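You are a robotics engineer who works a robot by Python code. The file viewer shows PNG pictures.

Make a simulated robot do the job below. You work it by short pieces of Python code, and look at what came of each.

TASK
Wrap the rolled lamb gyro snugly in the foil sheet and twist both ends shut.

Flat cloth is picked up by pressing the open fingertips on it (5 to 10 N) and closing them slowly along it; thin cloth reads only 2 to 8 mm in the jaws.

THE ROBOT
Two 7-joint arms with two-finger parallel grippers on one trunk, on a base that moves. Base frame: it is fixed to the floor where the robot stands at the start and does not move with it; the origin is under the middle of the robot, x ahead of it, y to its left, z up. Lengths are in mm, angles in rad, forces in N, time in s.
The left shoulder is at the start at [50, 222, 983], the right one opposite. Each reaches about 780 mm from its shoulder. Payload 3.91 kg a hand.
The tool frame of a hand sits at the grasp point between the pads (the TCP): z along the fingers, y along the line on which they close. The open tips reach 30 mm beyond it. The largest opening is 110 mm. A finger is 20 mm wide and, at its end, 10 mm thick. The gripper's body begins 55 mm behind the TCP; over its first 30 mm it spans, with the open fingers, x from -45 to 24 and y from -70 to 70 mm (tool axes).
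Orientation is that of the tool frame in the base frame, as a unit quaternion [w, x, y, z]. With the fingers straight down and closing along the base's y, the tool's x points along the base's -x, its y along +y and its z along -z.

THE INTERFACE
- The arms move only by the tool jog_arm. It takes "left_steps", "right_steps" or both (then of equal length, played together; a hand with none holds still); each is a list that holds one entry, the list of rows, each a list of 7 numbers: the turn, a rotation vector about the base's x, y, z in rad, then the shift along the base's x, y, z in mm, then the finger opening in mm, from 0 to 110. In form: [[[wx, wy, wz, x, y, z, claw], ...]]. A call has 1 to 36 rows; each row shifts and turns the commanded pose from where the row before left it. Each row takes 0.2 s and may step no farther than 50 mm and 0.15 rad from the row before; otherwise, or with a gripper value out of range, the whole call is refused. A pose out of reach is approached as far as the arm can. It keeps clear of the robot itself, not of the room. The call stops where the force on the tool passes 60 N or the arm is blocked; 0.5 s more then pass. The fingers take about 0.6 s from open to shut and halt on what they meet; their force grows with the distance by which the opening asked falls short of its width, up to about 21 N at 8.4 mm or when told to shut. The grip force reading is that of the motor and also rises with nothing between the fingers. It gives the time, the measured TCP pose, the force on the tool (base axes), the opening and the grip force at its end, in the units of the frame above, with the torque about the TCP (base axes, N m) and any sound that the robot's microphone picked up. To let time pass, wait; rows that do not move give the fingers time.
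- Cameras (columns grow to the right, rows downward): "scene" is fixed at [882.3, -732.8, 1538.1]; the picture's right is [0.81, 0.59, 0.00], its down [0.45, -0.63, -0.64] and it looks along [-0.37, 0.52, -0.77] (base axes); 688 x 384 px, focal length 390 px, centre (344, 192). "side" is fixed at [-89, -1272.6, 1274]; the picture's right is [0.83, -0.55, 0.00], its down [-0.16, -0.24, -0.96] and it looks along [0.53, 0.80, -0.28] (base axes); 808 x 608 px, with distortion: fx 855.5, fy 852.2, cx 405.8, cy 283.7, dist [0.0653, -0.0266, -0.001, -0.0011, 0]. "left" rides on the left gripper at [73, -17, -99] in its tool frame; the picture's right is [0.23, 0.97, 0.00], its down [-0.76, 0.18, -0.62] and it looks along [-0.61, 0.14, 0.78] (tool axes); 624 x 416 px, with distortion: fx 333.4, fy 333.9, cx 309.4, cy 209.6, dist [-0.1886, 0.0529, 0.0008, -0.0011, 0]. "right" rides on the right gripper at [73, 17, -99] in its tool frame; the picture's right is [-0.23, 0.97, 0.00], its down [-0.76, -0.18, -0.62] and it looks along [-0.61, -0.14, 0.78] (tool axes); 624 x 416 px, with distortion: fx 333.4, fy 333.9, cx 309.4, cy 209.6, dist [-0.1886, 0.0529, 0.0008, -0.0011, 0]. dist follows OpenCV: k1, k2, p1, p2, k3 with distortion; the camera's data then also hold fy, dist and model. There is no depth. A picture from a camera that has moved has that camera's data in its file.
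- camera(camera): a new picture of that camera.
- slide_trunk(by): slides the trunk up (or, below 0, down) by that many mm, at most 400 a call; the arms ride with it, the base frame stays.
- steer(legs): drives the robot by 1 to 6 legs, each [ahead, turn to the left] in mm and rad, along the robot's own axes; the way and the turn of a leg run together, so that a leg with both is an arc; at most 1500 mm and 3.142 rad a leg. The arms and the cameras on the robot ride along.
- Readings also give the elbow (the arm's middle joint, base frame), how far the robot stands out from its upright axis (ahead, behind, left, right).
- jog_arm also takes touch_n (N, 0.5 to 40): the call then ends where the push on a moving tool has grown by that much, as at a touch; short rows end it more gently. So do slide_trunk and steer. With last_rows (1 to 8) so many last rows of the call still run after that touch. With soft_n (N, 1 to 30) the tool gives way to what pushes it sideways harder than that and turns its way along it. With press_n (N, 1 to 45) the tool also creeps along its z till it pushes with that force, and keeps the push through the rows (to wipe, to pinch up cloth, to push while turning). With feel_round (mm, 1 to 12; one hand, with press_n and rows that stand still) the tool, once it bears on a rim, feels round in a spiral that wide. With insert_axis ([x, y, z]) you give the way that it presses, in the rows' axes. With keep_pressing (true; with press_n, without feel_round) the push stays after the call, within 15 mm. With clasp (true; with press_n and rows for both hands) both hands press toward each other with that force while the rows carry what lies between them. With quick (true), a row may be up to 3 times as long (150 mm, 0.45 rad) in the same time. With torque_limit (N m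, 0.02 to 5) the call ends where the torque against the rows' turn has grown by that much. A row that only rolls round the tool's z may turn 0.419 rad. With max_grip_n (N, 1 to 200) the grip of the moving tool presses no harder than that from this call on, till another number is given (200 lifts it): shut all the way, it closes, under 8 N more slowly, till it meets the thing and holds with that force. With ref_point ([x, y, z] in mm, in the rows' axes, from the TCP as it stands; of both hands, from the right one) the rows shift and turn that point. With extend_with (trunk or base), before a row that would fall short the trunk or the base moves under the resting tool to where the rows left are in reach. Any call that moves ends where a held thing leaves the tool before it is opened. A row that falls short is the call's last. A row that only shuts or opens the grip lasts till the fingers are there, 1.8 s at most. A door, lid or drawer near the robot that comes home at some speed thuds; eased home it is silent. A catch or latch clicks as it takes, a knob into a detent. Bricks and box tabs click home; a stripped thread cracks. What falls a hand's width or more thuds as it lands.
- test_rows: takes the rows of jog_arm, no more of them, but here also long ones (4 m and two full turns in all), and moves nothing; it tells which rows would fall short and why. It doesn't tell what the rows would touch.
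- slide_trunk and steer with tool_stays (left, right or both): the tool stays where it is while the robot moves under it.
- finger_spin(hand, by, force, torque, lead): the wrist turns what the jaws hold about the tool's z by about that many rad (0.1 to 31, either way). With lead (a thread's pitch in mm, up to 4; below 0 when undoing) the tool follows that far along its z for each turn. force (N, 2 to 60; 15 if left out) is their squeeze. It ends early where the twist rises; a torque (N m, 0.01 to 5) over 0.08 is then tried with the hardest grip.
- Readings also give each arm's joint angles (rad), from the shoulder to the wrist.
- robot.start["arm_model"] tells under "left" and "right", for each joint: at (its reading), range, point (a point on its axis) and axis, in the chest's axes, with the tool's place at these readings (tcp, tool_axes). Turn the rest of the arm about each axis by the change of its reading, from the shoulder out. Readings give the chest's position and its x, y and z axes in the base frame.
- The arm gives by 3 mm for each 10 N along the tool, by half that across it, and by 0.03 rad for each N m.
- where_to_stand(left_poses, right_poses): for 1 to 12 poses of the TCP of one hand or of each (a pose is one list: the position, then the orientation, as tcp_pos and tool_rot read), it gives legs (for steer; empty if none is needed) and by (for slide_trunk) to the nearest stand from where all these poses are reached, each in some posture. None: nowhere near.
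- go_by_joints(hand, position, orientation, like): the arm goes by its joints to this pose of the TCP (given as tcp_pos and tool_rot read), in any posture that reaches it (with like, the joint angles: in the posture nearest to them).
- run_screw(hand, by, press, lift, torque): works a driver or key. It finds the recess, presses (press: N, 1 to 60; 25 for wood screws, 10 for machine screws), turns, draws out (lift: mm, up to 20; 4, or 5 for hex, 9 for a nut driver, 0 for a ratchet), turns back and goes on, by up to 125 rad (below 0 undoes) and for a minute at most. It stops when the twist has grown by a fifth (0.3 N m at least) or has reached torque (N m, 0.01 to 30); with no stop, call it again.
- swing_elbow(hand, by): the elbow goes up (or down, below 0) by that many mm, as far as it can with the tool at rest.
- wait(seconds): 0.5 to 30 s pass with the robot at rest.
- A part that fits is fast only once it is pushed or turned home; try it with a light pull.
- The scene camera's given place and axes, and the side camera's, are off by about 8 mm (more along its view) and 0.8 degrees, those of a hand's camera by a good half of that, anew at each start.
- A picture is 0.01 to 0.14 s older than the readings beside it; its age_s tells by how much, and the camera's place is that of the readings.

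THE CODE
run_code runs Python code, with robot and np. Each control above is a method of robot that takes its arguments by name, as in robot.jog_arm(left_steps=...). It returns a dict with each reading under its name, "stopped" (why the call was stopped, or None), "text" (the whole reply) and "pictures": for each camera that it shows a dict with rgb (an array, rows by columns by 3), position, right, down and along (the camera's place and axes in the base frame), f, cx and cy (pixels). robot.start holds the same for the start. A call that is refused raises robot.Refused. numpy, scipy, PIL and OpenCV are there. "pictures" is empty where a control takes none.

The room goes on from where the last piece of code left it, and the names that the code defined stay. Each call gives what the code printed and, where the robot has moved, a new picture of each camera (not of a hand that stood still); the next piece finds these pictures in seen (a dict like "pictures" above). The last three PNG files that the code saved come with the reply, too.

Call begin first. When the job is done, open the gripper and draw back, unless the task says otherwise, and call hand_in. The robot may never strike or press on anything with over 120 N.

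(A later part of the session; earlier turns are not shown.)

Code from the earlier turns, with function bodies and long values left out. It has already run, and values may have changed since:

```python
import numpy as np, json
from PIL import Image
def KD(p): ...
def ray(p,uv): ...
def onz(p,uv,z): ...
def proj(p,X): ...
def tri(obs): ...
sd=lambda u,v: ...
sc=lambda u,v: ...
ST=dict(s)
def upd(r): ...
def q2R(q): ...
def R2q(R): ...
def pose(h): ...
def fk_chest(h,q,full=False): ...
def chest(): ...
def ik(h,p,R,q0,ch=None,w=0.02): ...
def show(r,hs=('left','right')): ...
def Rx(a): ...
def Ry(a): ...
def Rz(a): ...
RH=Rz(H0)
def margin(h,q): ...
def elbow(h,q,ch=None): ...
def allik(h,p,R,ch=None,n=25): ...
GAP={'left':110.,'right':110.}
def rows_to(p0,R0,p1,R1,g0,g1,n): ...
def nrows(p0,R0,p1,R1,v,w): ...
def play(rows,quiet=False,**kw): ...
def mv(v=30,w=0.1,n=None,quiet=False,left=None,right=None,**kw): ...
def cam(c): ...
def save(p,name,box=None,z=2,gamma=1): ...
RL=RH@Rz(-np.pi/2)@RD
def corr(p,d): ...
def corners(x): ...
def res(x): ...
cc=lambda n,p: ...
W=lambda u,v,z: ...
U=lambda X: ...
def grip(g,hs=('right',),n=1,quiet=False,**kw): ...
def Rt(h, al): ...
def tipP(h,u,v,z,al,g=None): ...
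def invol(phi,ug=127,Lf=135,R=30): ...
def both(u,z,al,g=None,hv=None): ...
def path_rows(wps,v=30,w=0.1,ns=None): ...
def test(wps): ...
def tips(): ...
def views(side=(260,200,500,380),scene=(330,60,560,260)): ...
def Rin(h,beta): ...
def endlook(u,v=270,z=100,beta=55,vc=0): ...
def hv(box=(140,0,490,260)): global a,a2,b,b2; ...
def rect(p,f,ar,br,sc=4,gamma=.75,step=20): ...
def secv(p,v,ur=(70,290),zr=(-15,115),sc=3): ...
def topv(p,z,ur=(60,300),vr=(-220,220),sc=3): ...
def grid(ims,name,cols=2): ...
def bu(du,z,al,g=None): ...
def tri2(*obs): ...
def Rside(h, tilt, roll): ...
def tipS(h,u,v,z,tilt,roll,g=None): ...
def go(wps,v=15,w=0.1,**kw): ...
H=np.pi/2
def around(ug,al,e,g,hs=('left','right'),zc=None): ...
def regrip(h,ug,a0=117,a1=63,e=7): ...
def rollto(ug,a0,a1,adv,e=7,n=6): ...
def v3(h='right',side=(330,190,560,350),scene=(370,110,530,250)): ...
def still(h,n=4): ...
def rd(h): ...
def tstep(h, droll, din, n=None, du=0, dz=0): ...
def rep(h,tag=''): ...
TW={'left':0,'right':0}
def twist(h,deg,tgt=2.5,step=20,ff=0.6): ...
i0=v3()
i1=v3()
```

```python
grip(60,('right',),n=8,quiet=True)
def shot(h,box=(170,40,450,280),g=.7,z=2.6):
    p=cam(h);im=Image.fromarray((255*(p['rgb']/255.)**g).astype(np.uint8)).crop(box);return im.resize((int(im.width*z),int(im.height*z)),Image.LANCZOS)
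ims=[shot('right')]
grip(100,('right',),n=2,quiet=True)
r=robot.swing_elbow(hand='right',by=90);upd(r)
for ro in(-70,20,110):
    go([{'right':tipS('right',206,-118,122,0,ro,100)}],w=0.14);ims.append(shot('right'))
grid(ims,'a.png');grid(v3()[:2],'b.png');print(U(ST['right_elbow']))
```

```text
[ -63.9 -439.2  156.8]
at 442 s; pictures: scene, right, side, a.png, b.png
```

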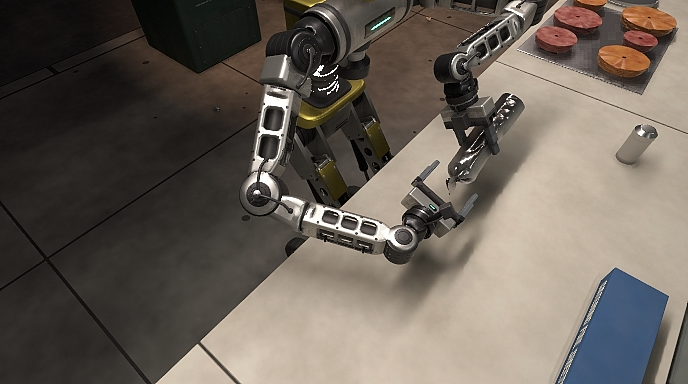

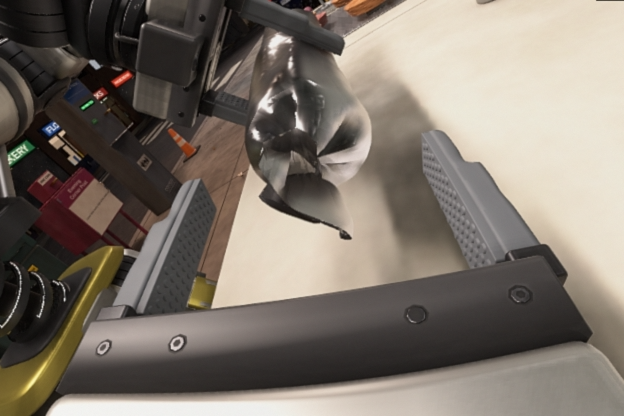

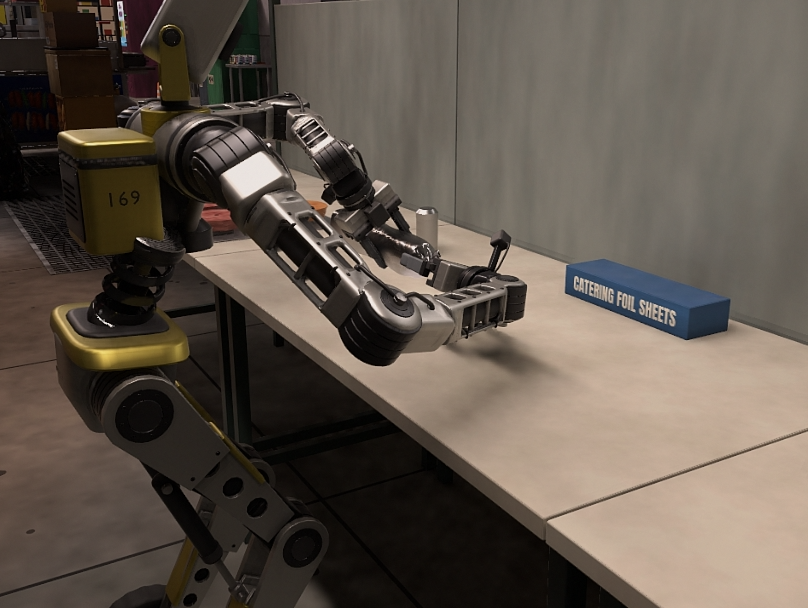

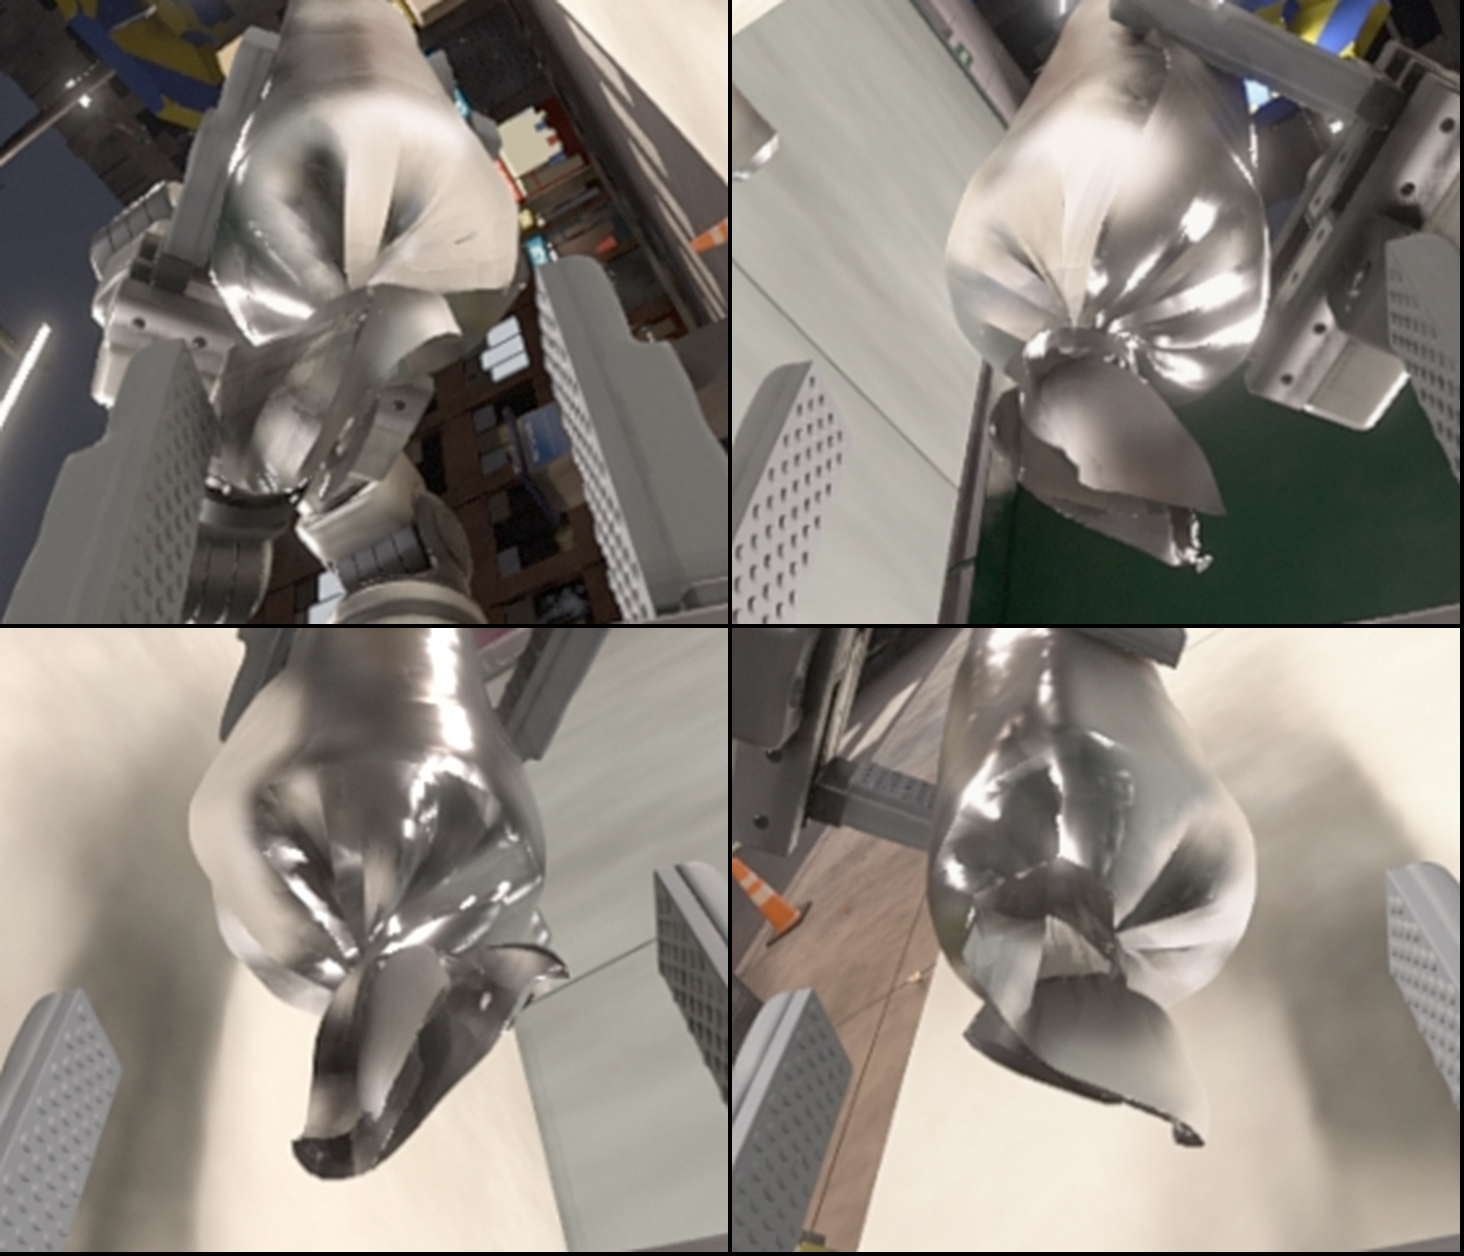

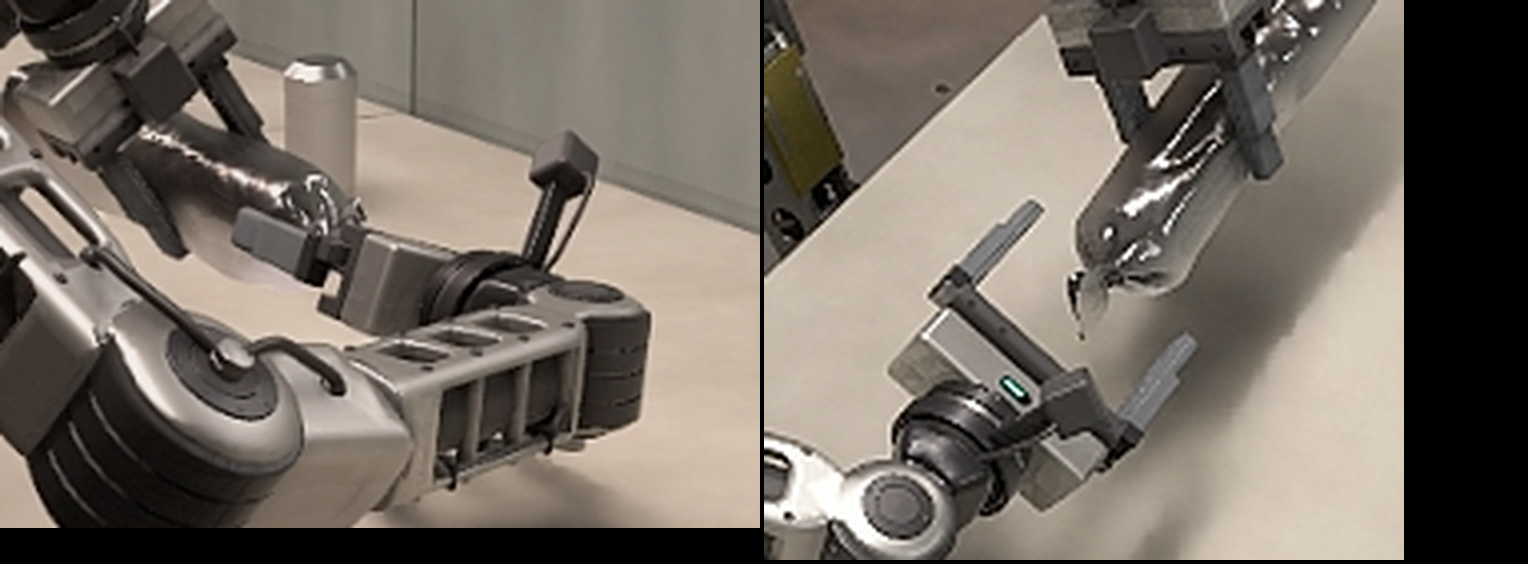

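```python
go([{'right':tipS('right',206,-200,130,0,90,110)},{'right':tipS('right',206,-205,150,35,90,110)}],v=15)
t0=cc('right',cam('right'))
go([{'right':tipS('right',206,-200,130,0,90,110)},{'right':tipS('right',206,-150,122,0,0,110)}],v=15,w=0.14)
t1=cc('right',cam('right'))
def sidev(p,u,vr,zr,sc=5,step=10): return rect(p,lambda A,B:np.c_[np.full_like(A,u),-A,B],(-vr[1],-vr[0]),zr,sc,step=step)
def topv2(p,z,vr,ur,sc=5,step=10): return rect(p,lambda A,B:np.c_[B,-A,np.full_like(A,z)],(-vr[1],-vr[0]),ur,sc,step=step)
grid([topv2(t0,122,(-190,-30),(150,260)),sidev(t1,206,(-190,-30),(70,180))],'a.png')
```

```text
at 449 s; pictures: scene, right, side, a.png
```

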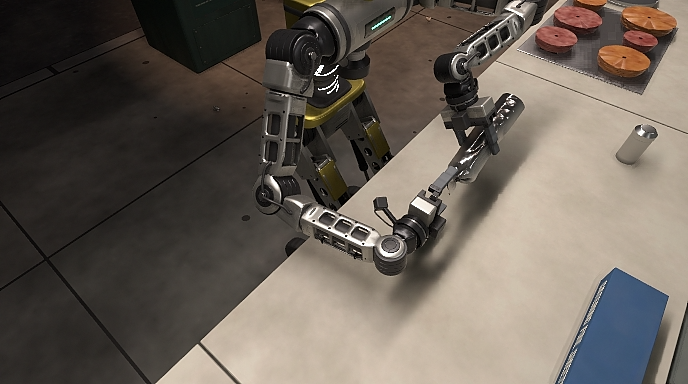

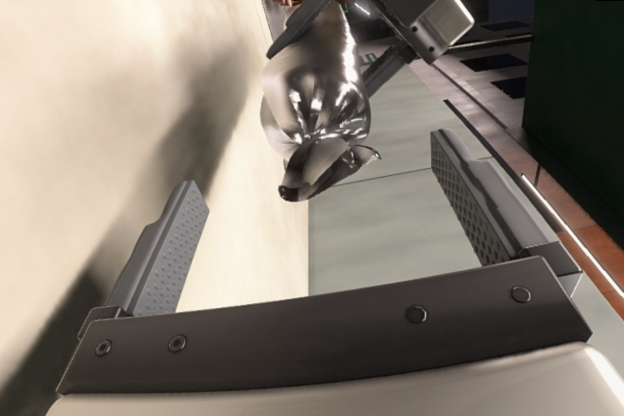

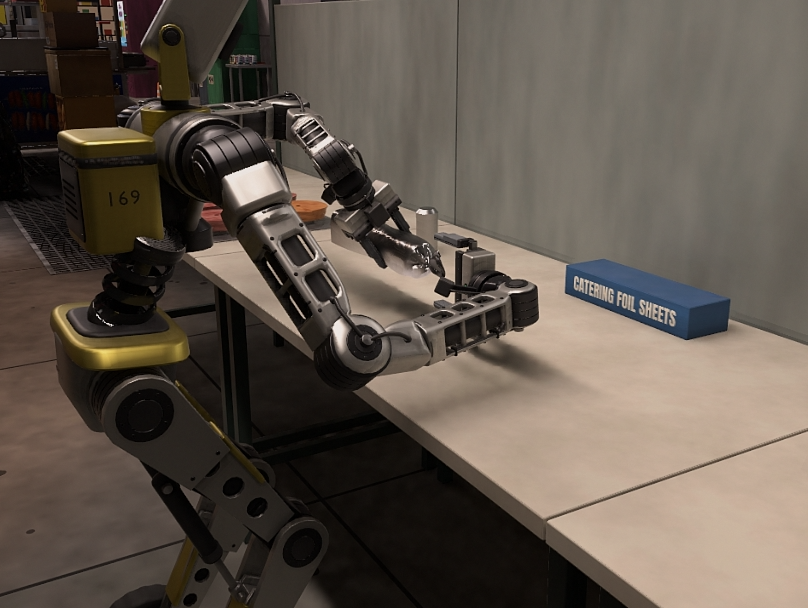

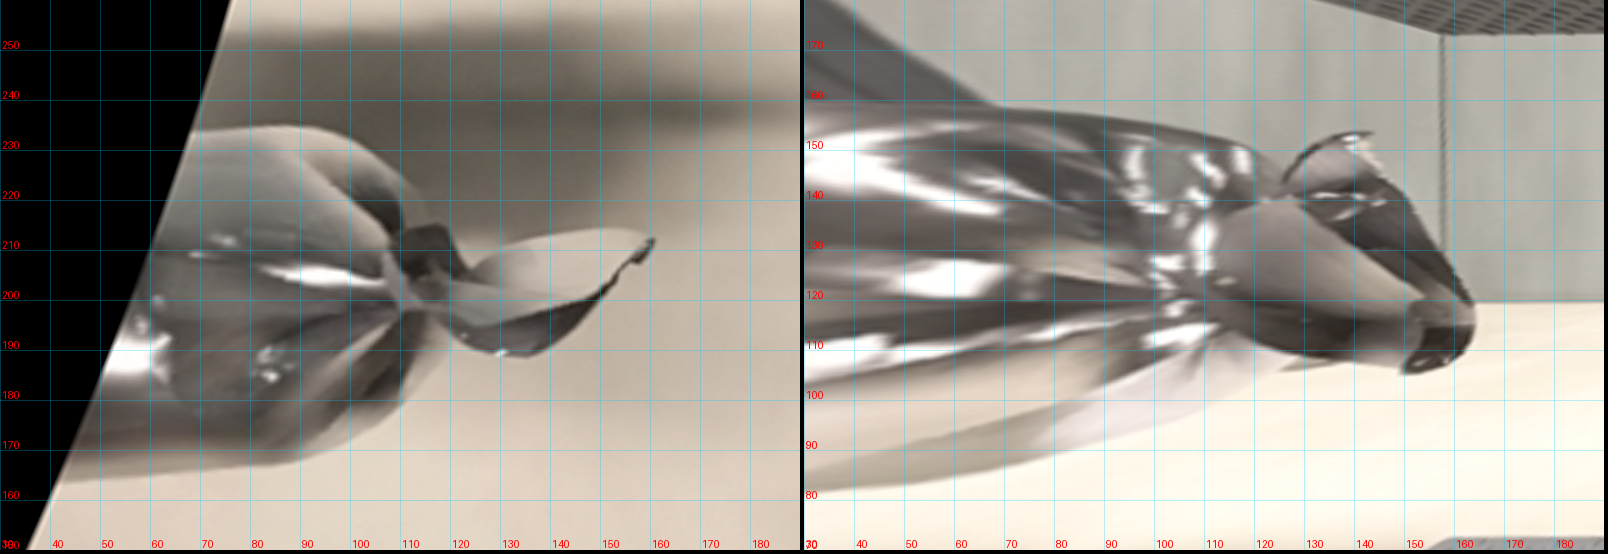

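```python
go([{'right':tipS('right',203,-150,124,0,95,80)},{'right':tipS('right',203,-126,124,0,95,70)}],v=6,w=0.14)
grip(0,('right',),n=12,quiet=True);still('right');rep('right','shut')
twist('right',-120,ff=0.8,tgt=2.5);i0=v3()
twist('right',-120,ff=0.8,tgt=2.5);i1=v3()
grid([i0[2],i1[2],i1[0],i1[1]],'a.png');print(U(ST['right_elbow']))
```

```text
shut tip [ 203.1 -124.9  123.2] ten 0.2 F [-0.   0.2 -0.2] T [-0.03 -0.   -0.05] Fother [ 0.2  0.1 -2.6] gap 2.1 q7 1.63
340 tip [ 204.8 -125.6  122.5] ten 1.0 F [0.5 0.9 0.4] Tv -0.01 gap 2.1 q7 1.319
360 tip [ 204.6 -125.9  122.5] ten 1.3 F [ 1.5  1.3 -0.2] Tv -0.01 gap 2.0 q7 1.009
380 tip [ 204.5 -126.8  122.5] ten 1.9 F [0.5 2.2 0.6] Tv 0.04 gap 2.0 q7 0.682
400 tip [ 205.6 -124.3  123.5] ten 1.7 F [-0.4  1.5  0.4] Tv 0.03 gap 2.0 q7 0.372
420 tip [ 205.7 -124.2  123.6] ten 3.0 F [0.6 2.5 0. ] Tv 0.02 gap 2.0 q7 0.054
440 tip [ 205.8 -123.8  123.8] ten 2.7 F [0.  2.8 0.1] Tv 0.02 gap 2.0 q7 -0.267
460 tip [ 203.1 -122.   124.1] ten 1.7 F [0.9 1.9 1.4] Tv 0.06 gap 2.0 q7 -0.588
480 tip [ 202.8 -121.4  123.5] ten 2.1 F [-0.1  1.9  0.3] Tv 0.02 gap 2.0 q7 -0.918
500 tip [ 202.8 -121.3  123.2] ten 1.4 F [1.1 1.4 1.4] Tv 0.04 gap 2.0 q7 -1.258
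520 tip [ 202.8 -121.2  123.2] ten 2.5 F [0.1 2.5 0.4] Tv 0.05 gap 2.0 q7 -1.593
540 tip [ 204.1 -119.5  123.7] ten 2.1 F [0.3 2.  0.6] Tv 0.07 gap 2.0 q7 -1.922
560 tip [ 204.2 -119.9  123.2] ten 4.4 F [1.5 4.4 1. ] Tv 0.05 gap 2.1 q7 -2.267
[ -79.3 -319.8   65.9]
at 477 s; pictures: scene, right, side, a.png
```

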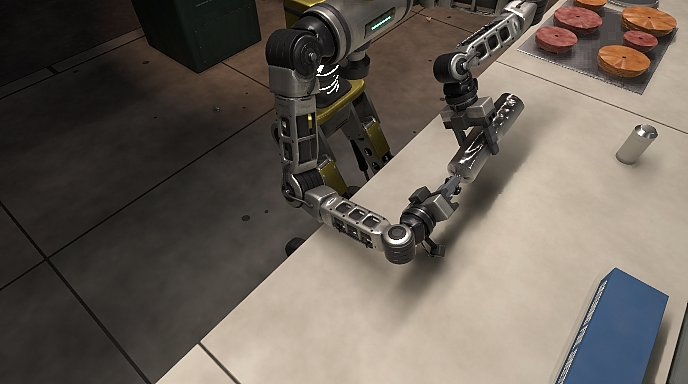

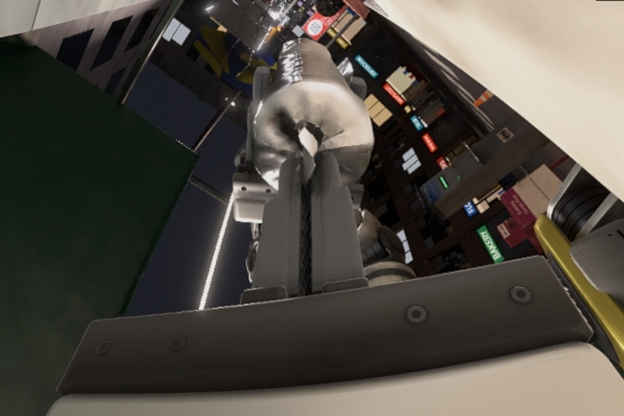

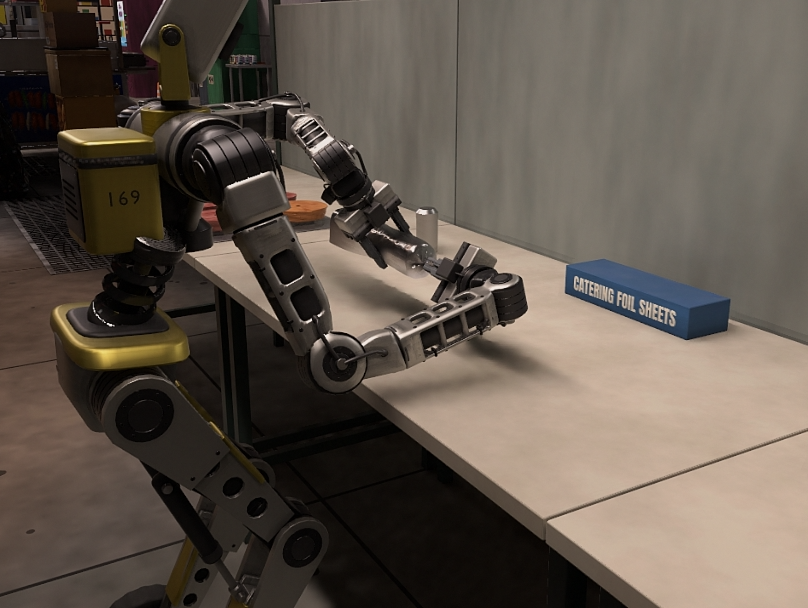

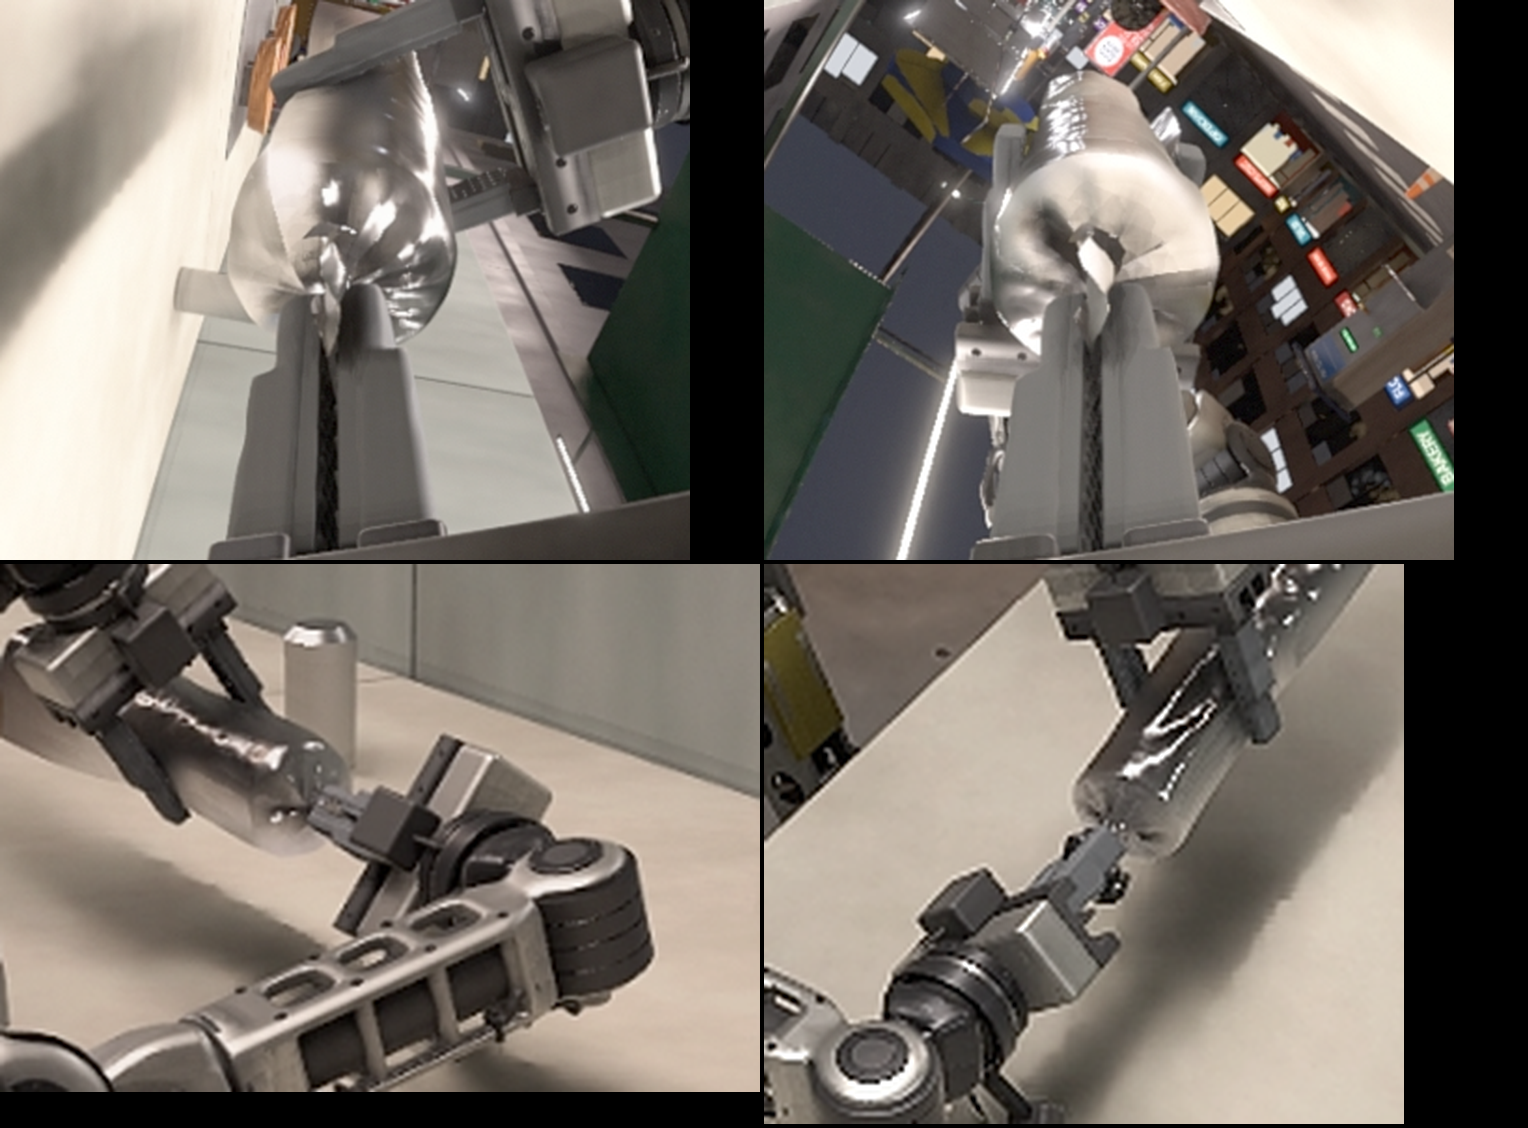

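```python
tstep('right',0,1.5);rep('right')
grip(50,('right',),n=8,quiet=True)
ims=[shot('right')]
grip(100,('right',),n=2,quiet=True)
upd(robot.swing_elbow(hand='right',by=90))
go([{'right':tipS('right',204,-125,123,0,-70,100)}],w=0.14);ims.append(shot('right'))
go([{'right':tipS('right',204,-125,123,0,10,100)}],w=0.14);ims.append(shot('right'));t1=cc('right',cam('right'))
go([{'right':tipS('right',204,-125,123,0,100,100)}],w=0.14);ims.append(shot('right'))
go([{'right':tipS('right',206,-200,130,0,90,110)},{'right':tipS('right',206,-190,150,30,90,110)}],v=15)
t0=cc('right',cam('right'))
grid(ims,'a.png');grid([topv2(t0,123,(-190,-30),(150,260)),sidev(t1,204,(-190,-30),(70,180))],'b.png')
```

```text
tip [ 204.6 -117.7  123.2] ten 2.4 F [1.  2.4 0.8] T [ 0.01  0.1  -0.01] Fother [-0.4 -2.6 -2.7] gap 2.1 q7 -2.265
at 499 s; pictures: scene, right, side, a.png, b.png
```

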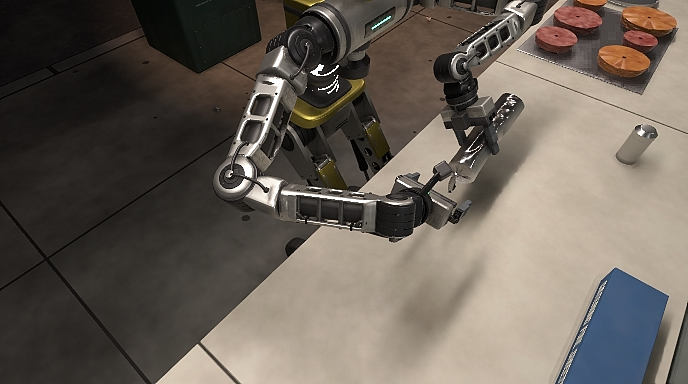

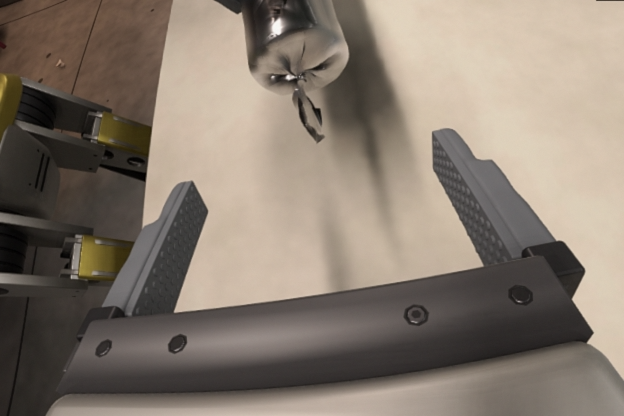

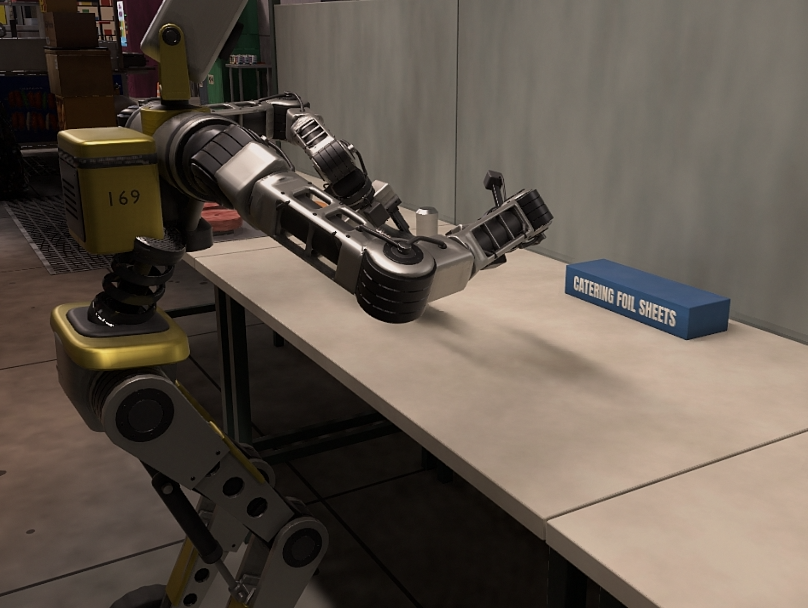

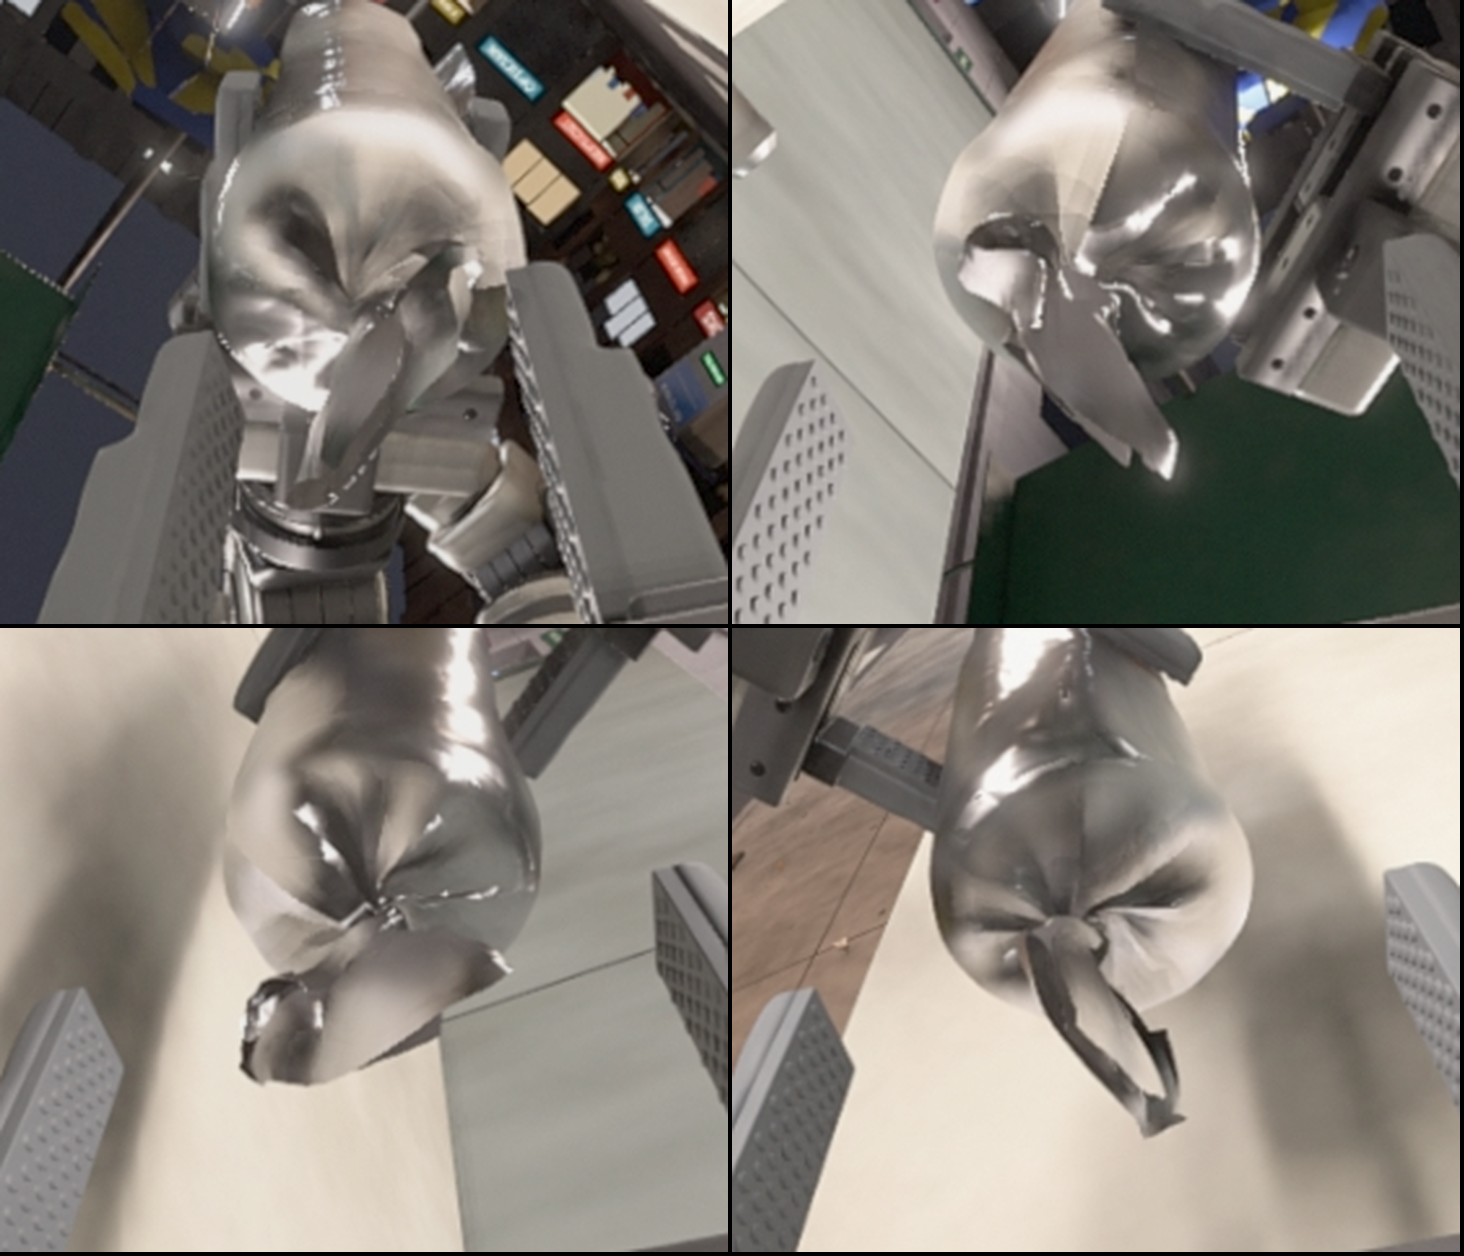

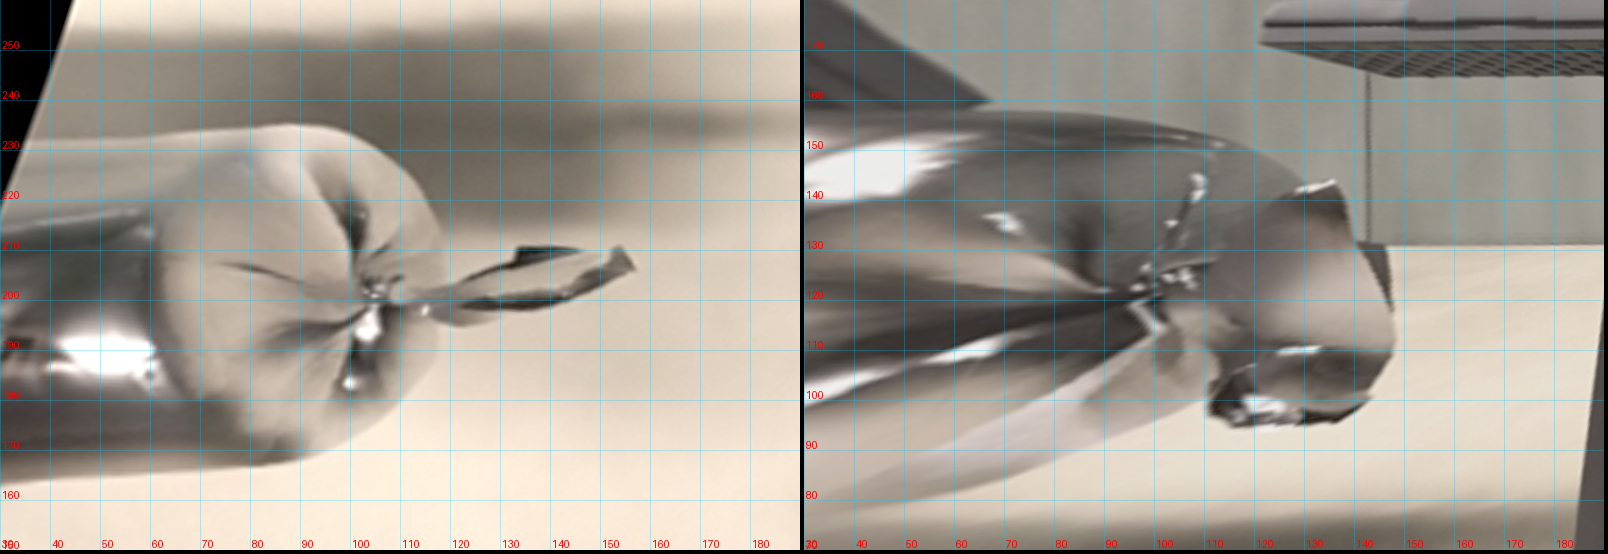

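```python
go([{'right':tipS('right',200,-260,170,35,0,100)},{'right':(W(200,-260,200),Rin('right',25),100)}],v=20,w=0.14)
go([around(195,72,21,0,('left',),zc=95),around(190,90,21,0,('left',),zc=55)],v=5,w=0.04)
go([around(190,90,21,0,('left',),zc=40)],v=3)
for i in range(8):
    play({'left':[[0,0,0,0,0,-0.75,0]]*2+[[0,0,0,0,0,0,0]]*3},quiet=True)
    z=U(pose('left')[0])[2]-30;print(round(z,1),ST['left_force'],ST['left_torque'])
    if ST['left_force'][2]>0.3 or z<8: break
tips();views(side=(280,200,500,365),scene=(370,90,560,260))
```

```text
14.3 [-0.5, -0.2, -2.8] [-0.07, -0.01, 0.0]
13.3 [0.2, 0.9, -1.2] [-0.07, 0.0, 0.0]
11.8 [0.5, 0.9, -3.0] [-0.03, -0.02, -0.01]
11.3 [-0.5, 0.0, -1.6] [-0.03, 0.0, 0.01]
11.1 [0.6, 0.1, 0.1] [-0.01, 0.05, 0.01]
10.7 [-0.2, 0.3, 2.9] [-0.03, 0.03, 0.03]
left tip [189.6   3.   10.7] al 90.2 F [-0.2  0.3  2.9] gap 62.0 gf 11.6
right tip [ 198.6 -246.9  174.8] al 90.2 F [-0.3 -0.6  0.7] gap 100.6 gf 0.0
at 516 s; pictures: scene, right, left, side, a.png, b.png
```

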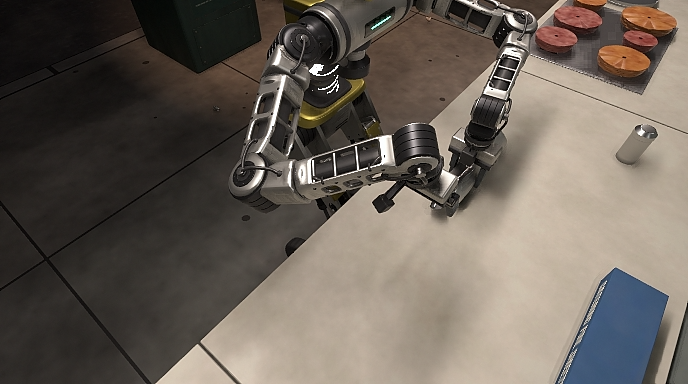

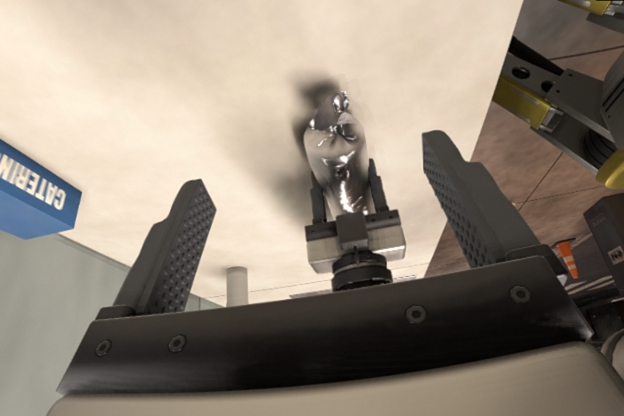

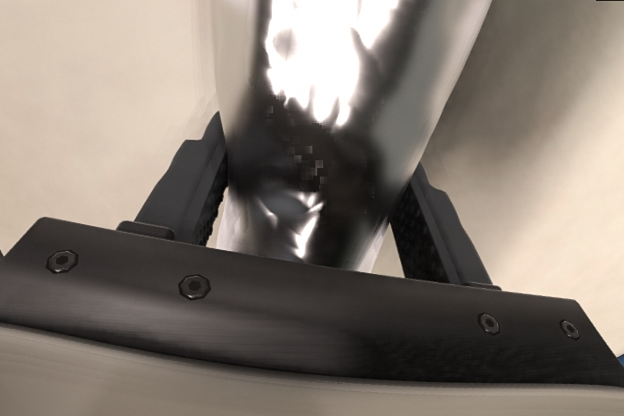

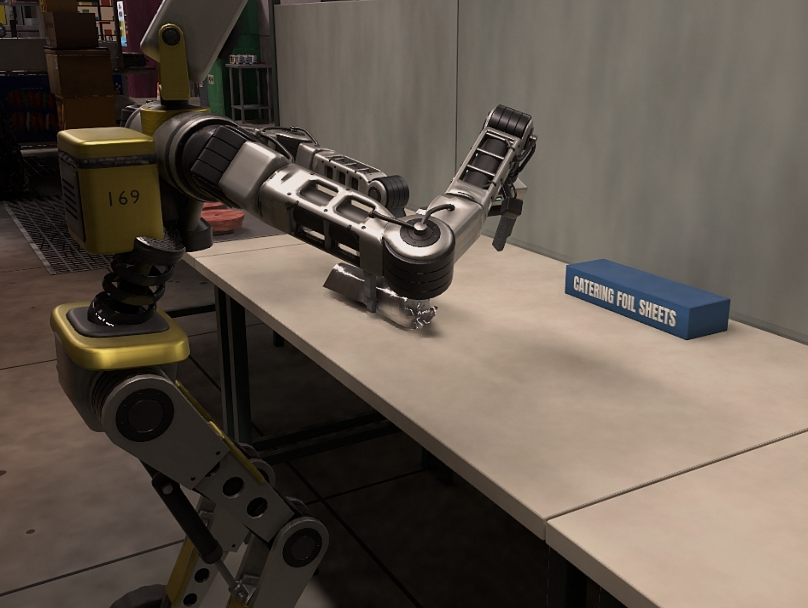

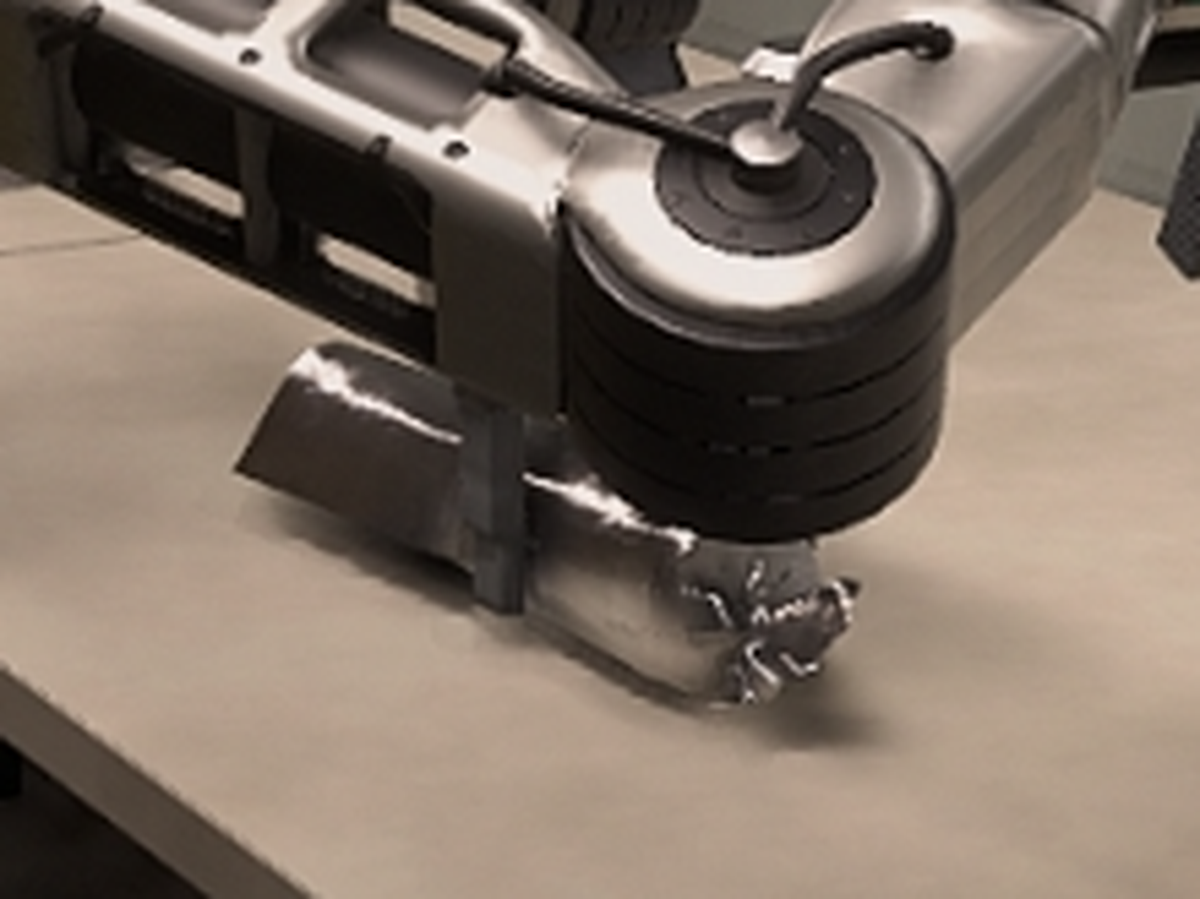

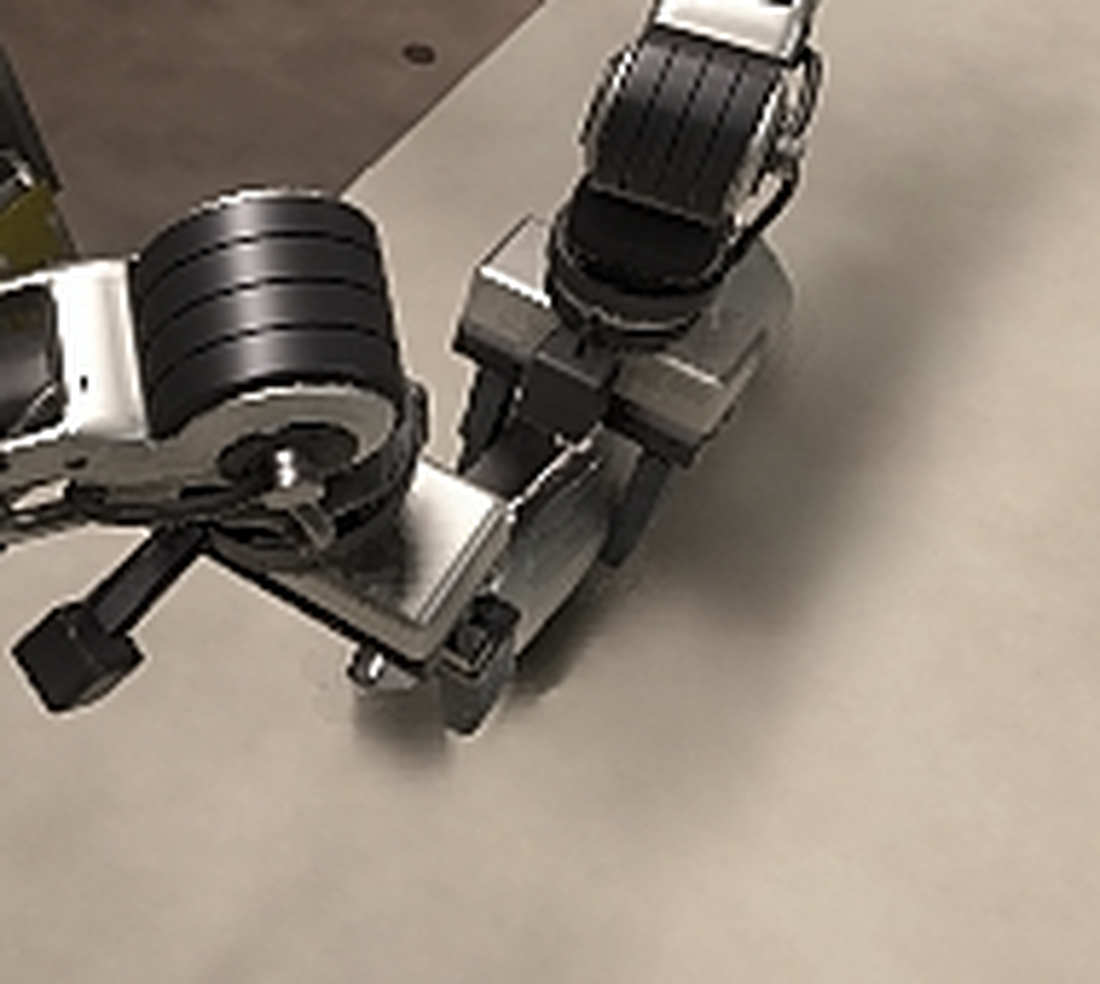

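```python
GAP['left']=62;grip(92,('left',),n=6,quiet=True)
go([{'left':tipP('left',190,5,90,H,100)},{'left':(W(190,100,200),RL,110)}],v=12)
a1=cc('left',cam('left'))
go([{'left':(W(190,220,170),Rin('left',15),110)}],v=15)
a0=cc('left',cam('left'))
go([{'left':(W(190,280,76),Rin('left',62),110)}],v=15)
a2=cc('left',cam('left'))
b0=cc('right',cam('right'))
grid([secv(a2,190,sc=5,ur=(120,260),zr=(-15,100)),secv(a2,82,sc=5,ur=(120,260),zr=(-15,100)),topv(a0,32,(120,250),(30,210),4),topv(a1,32,(120,250),(-60,120),4)],'a.png')
```

```text
at 527 s; pictures: scene, left, side, a.png
```

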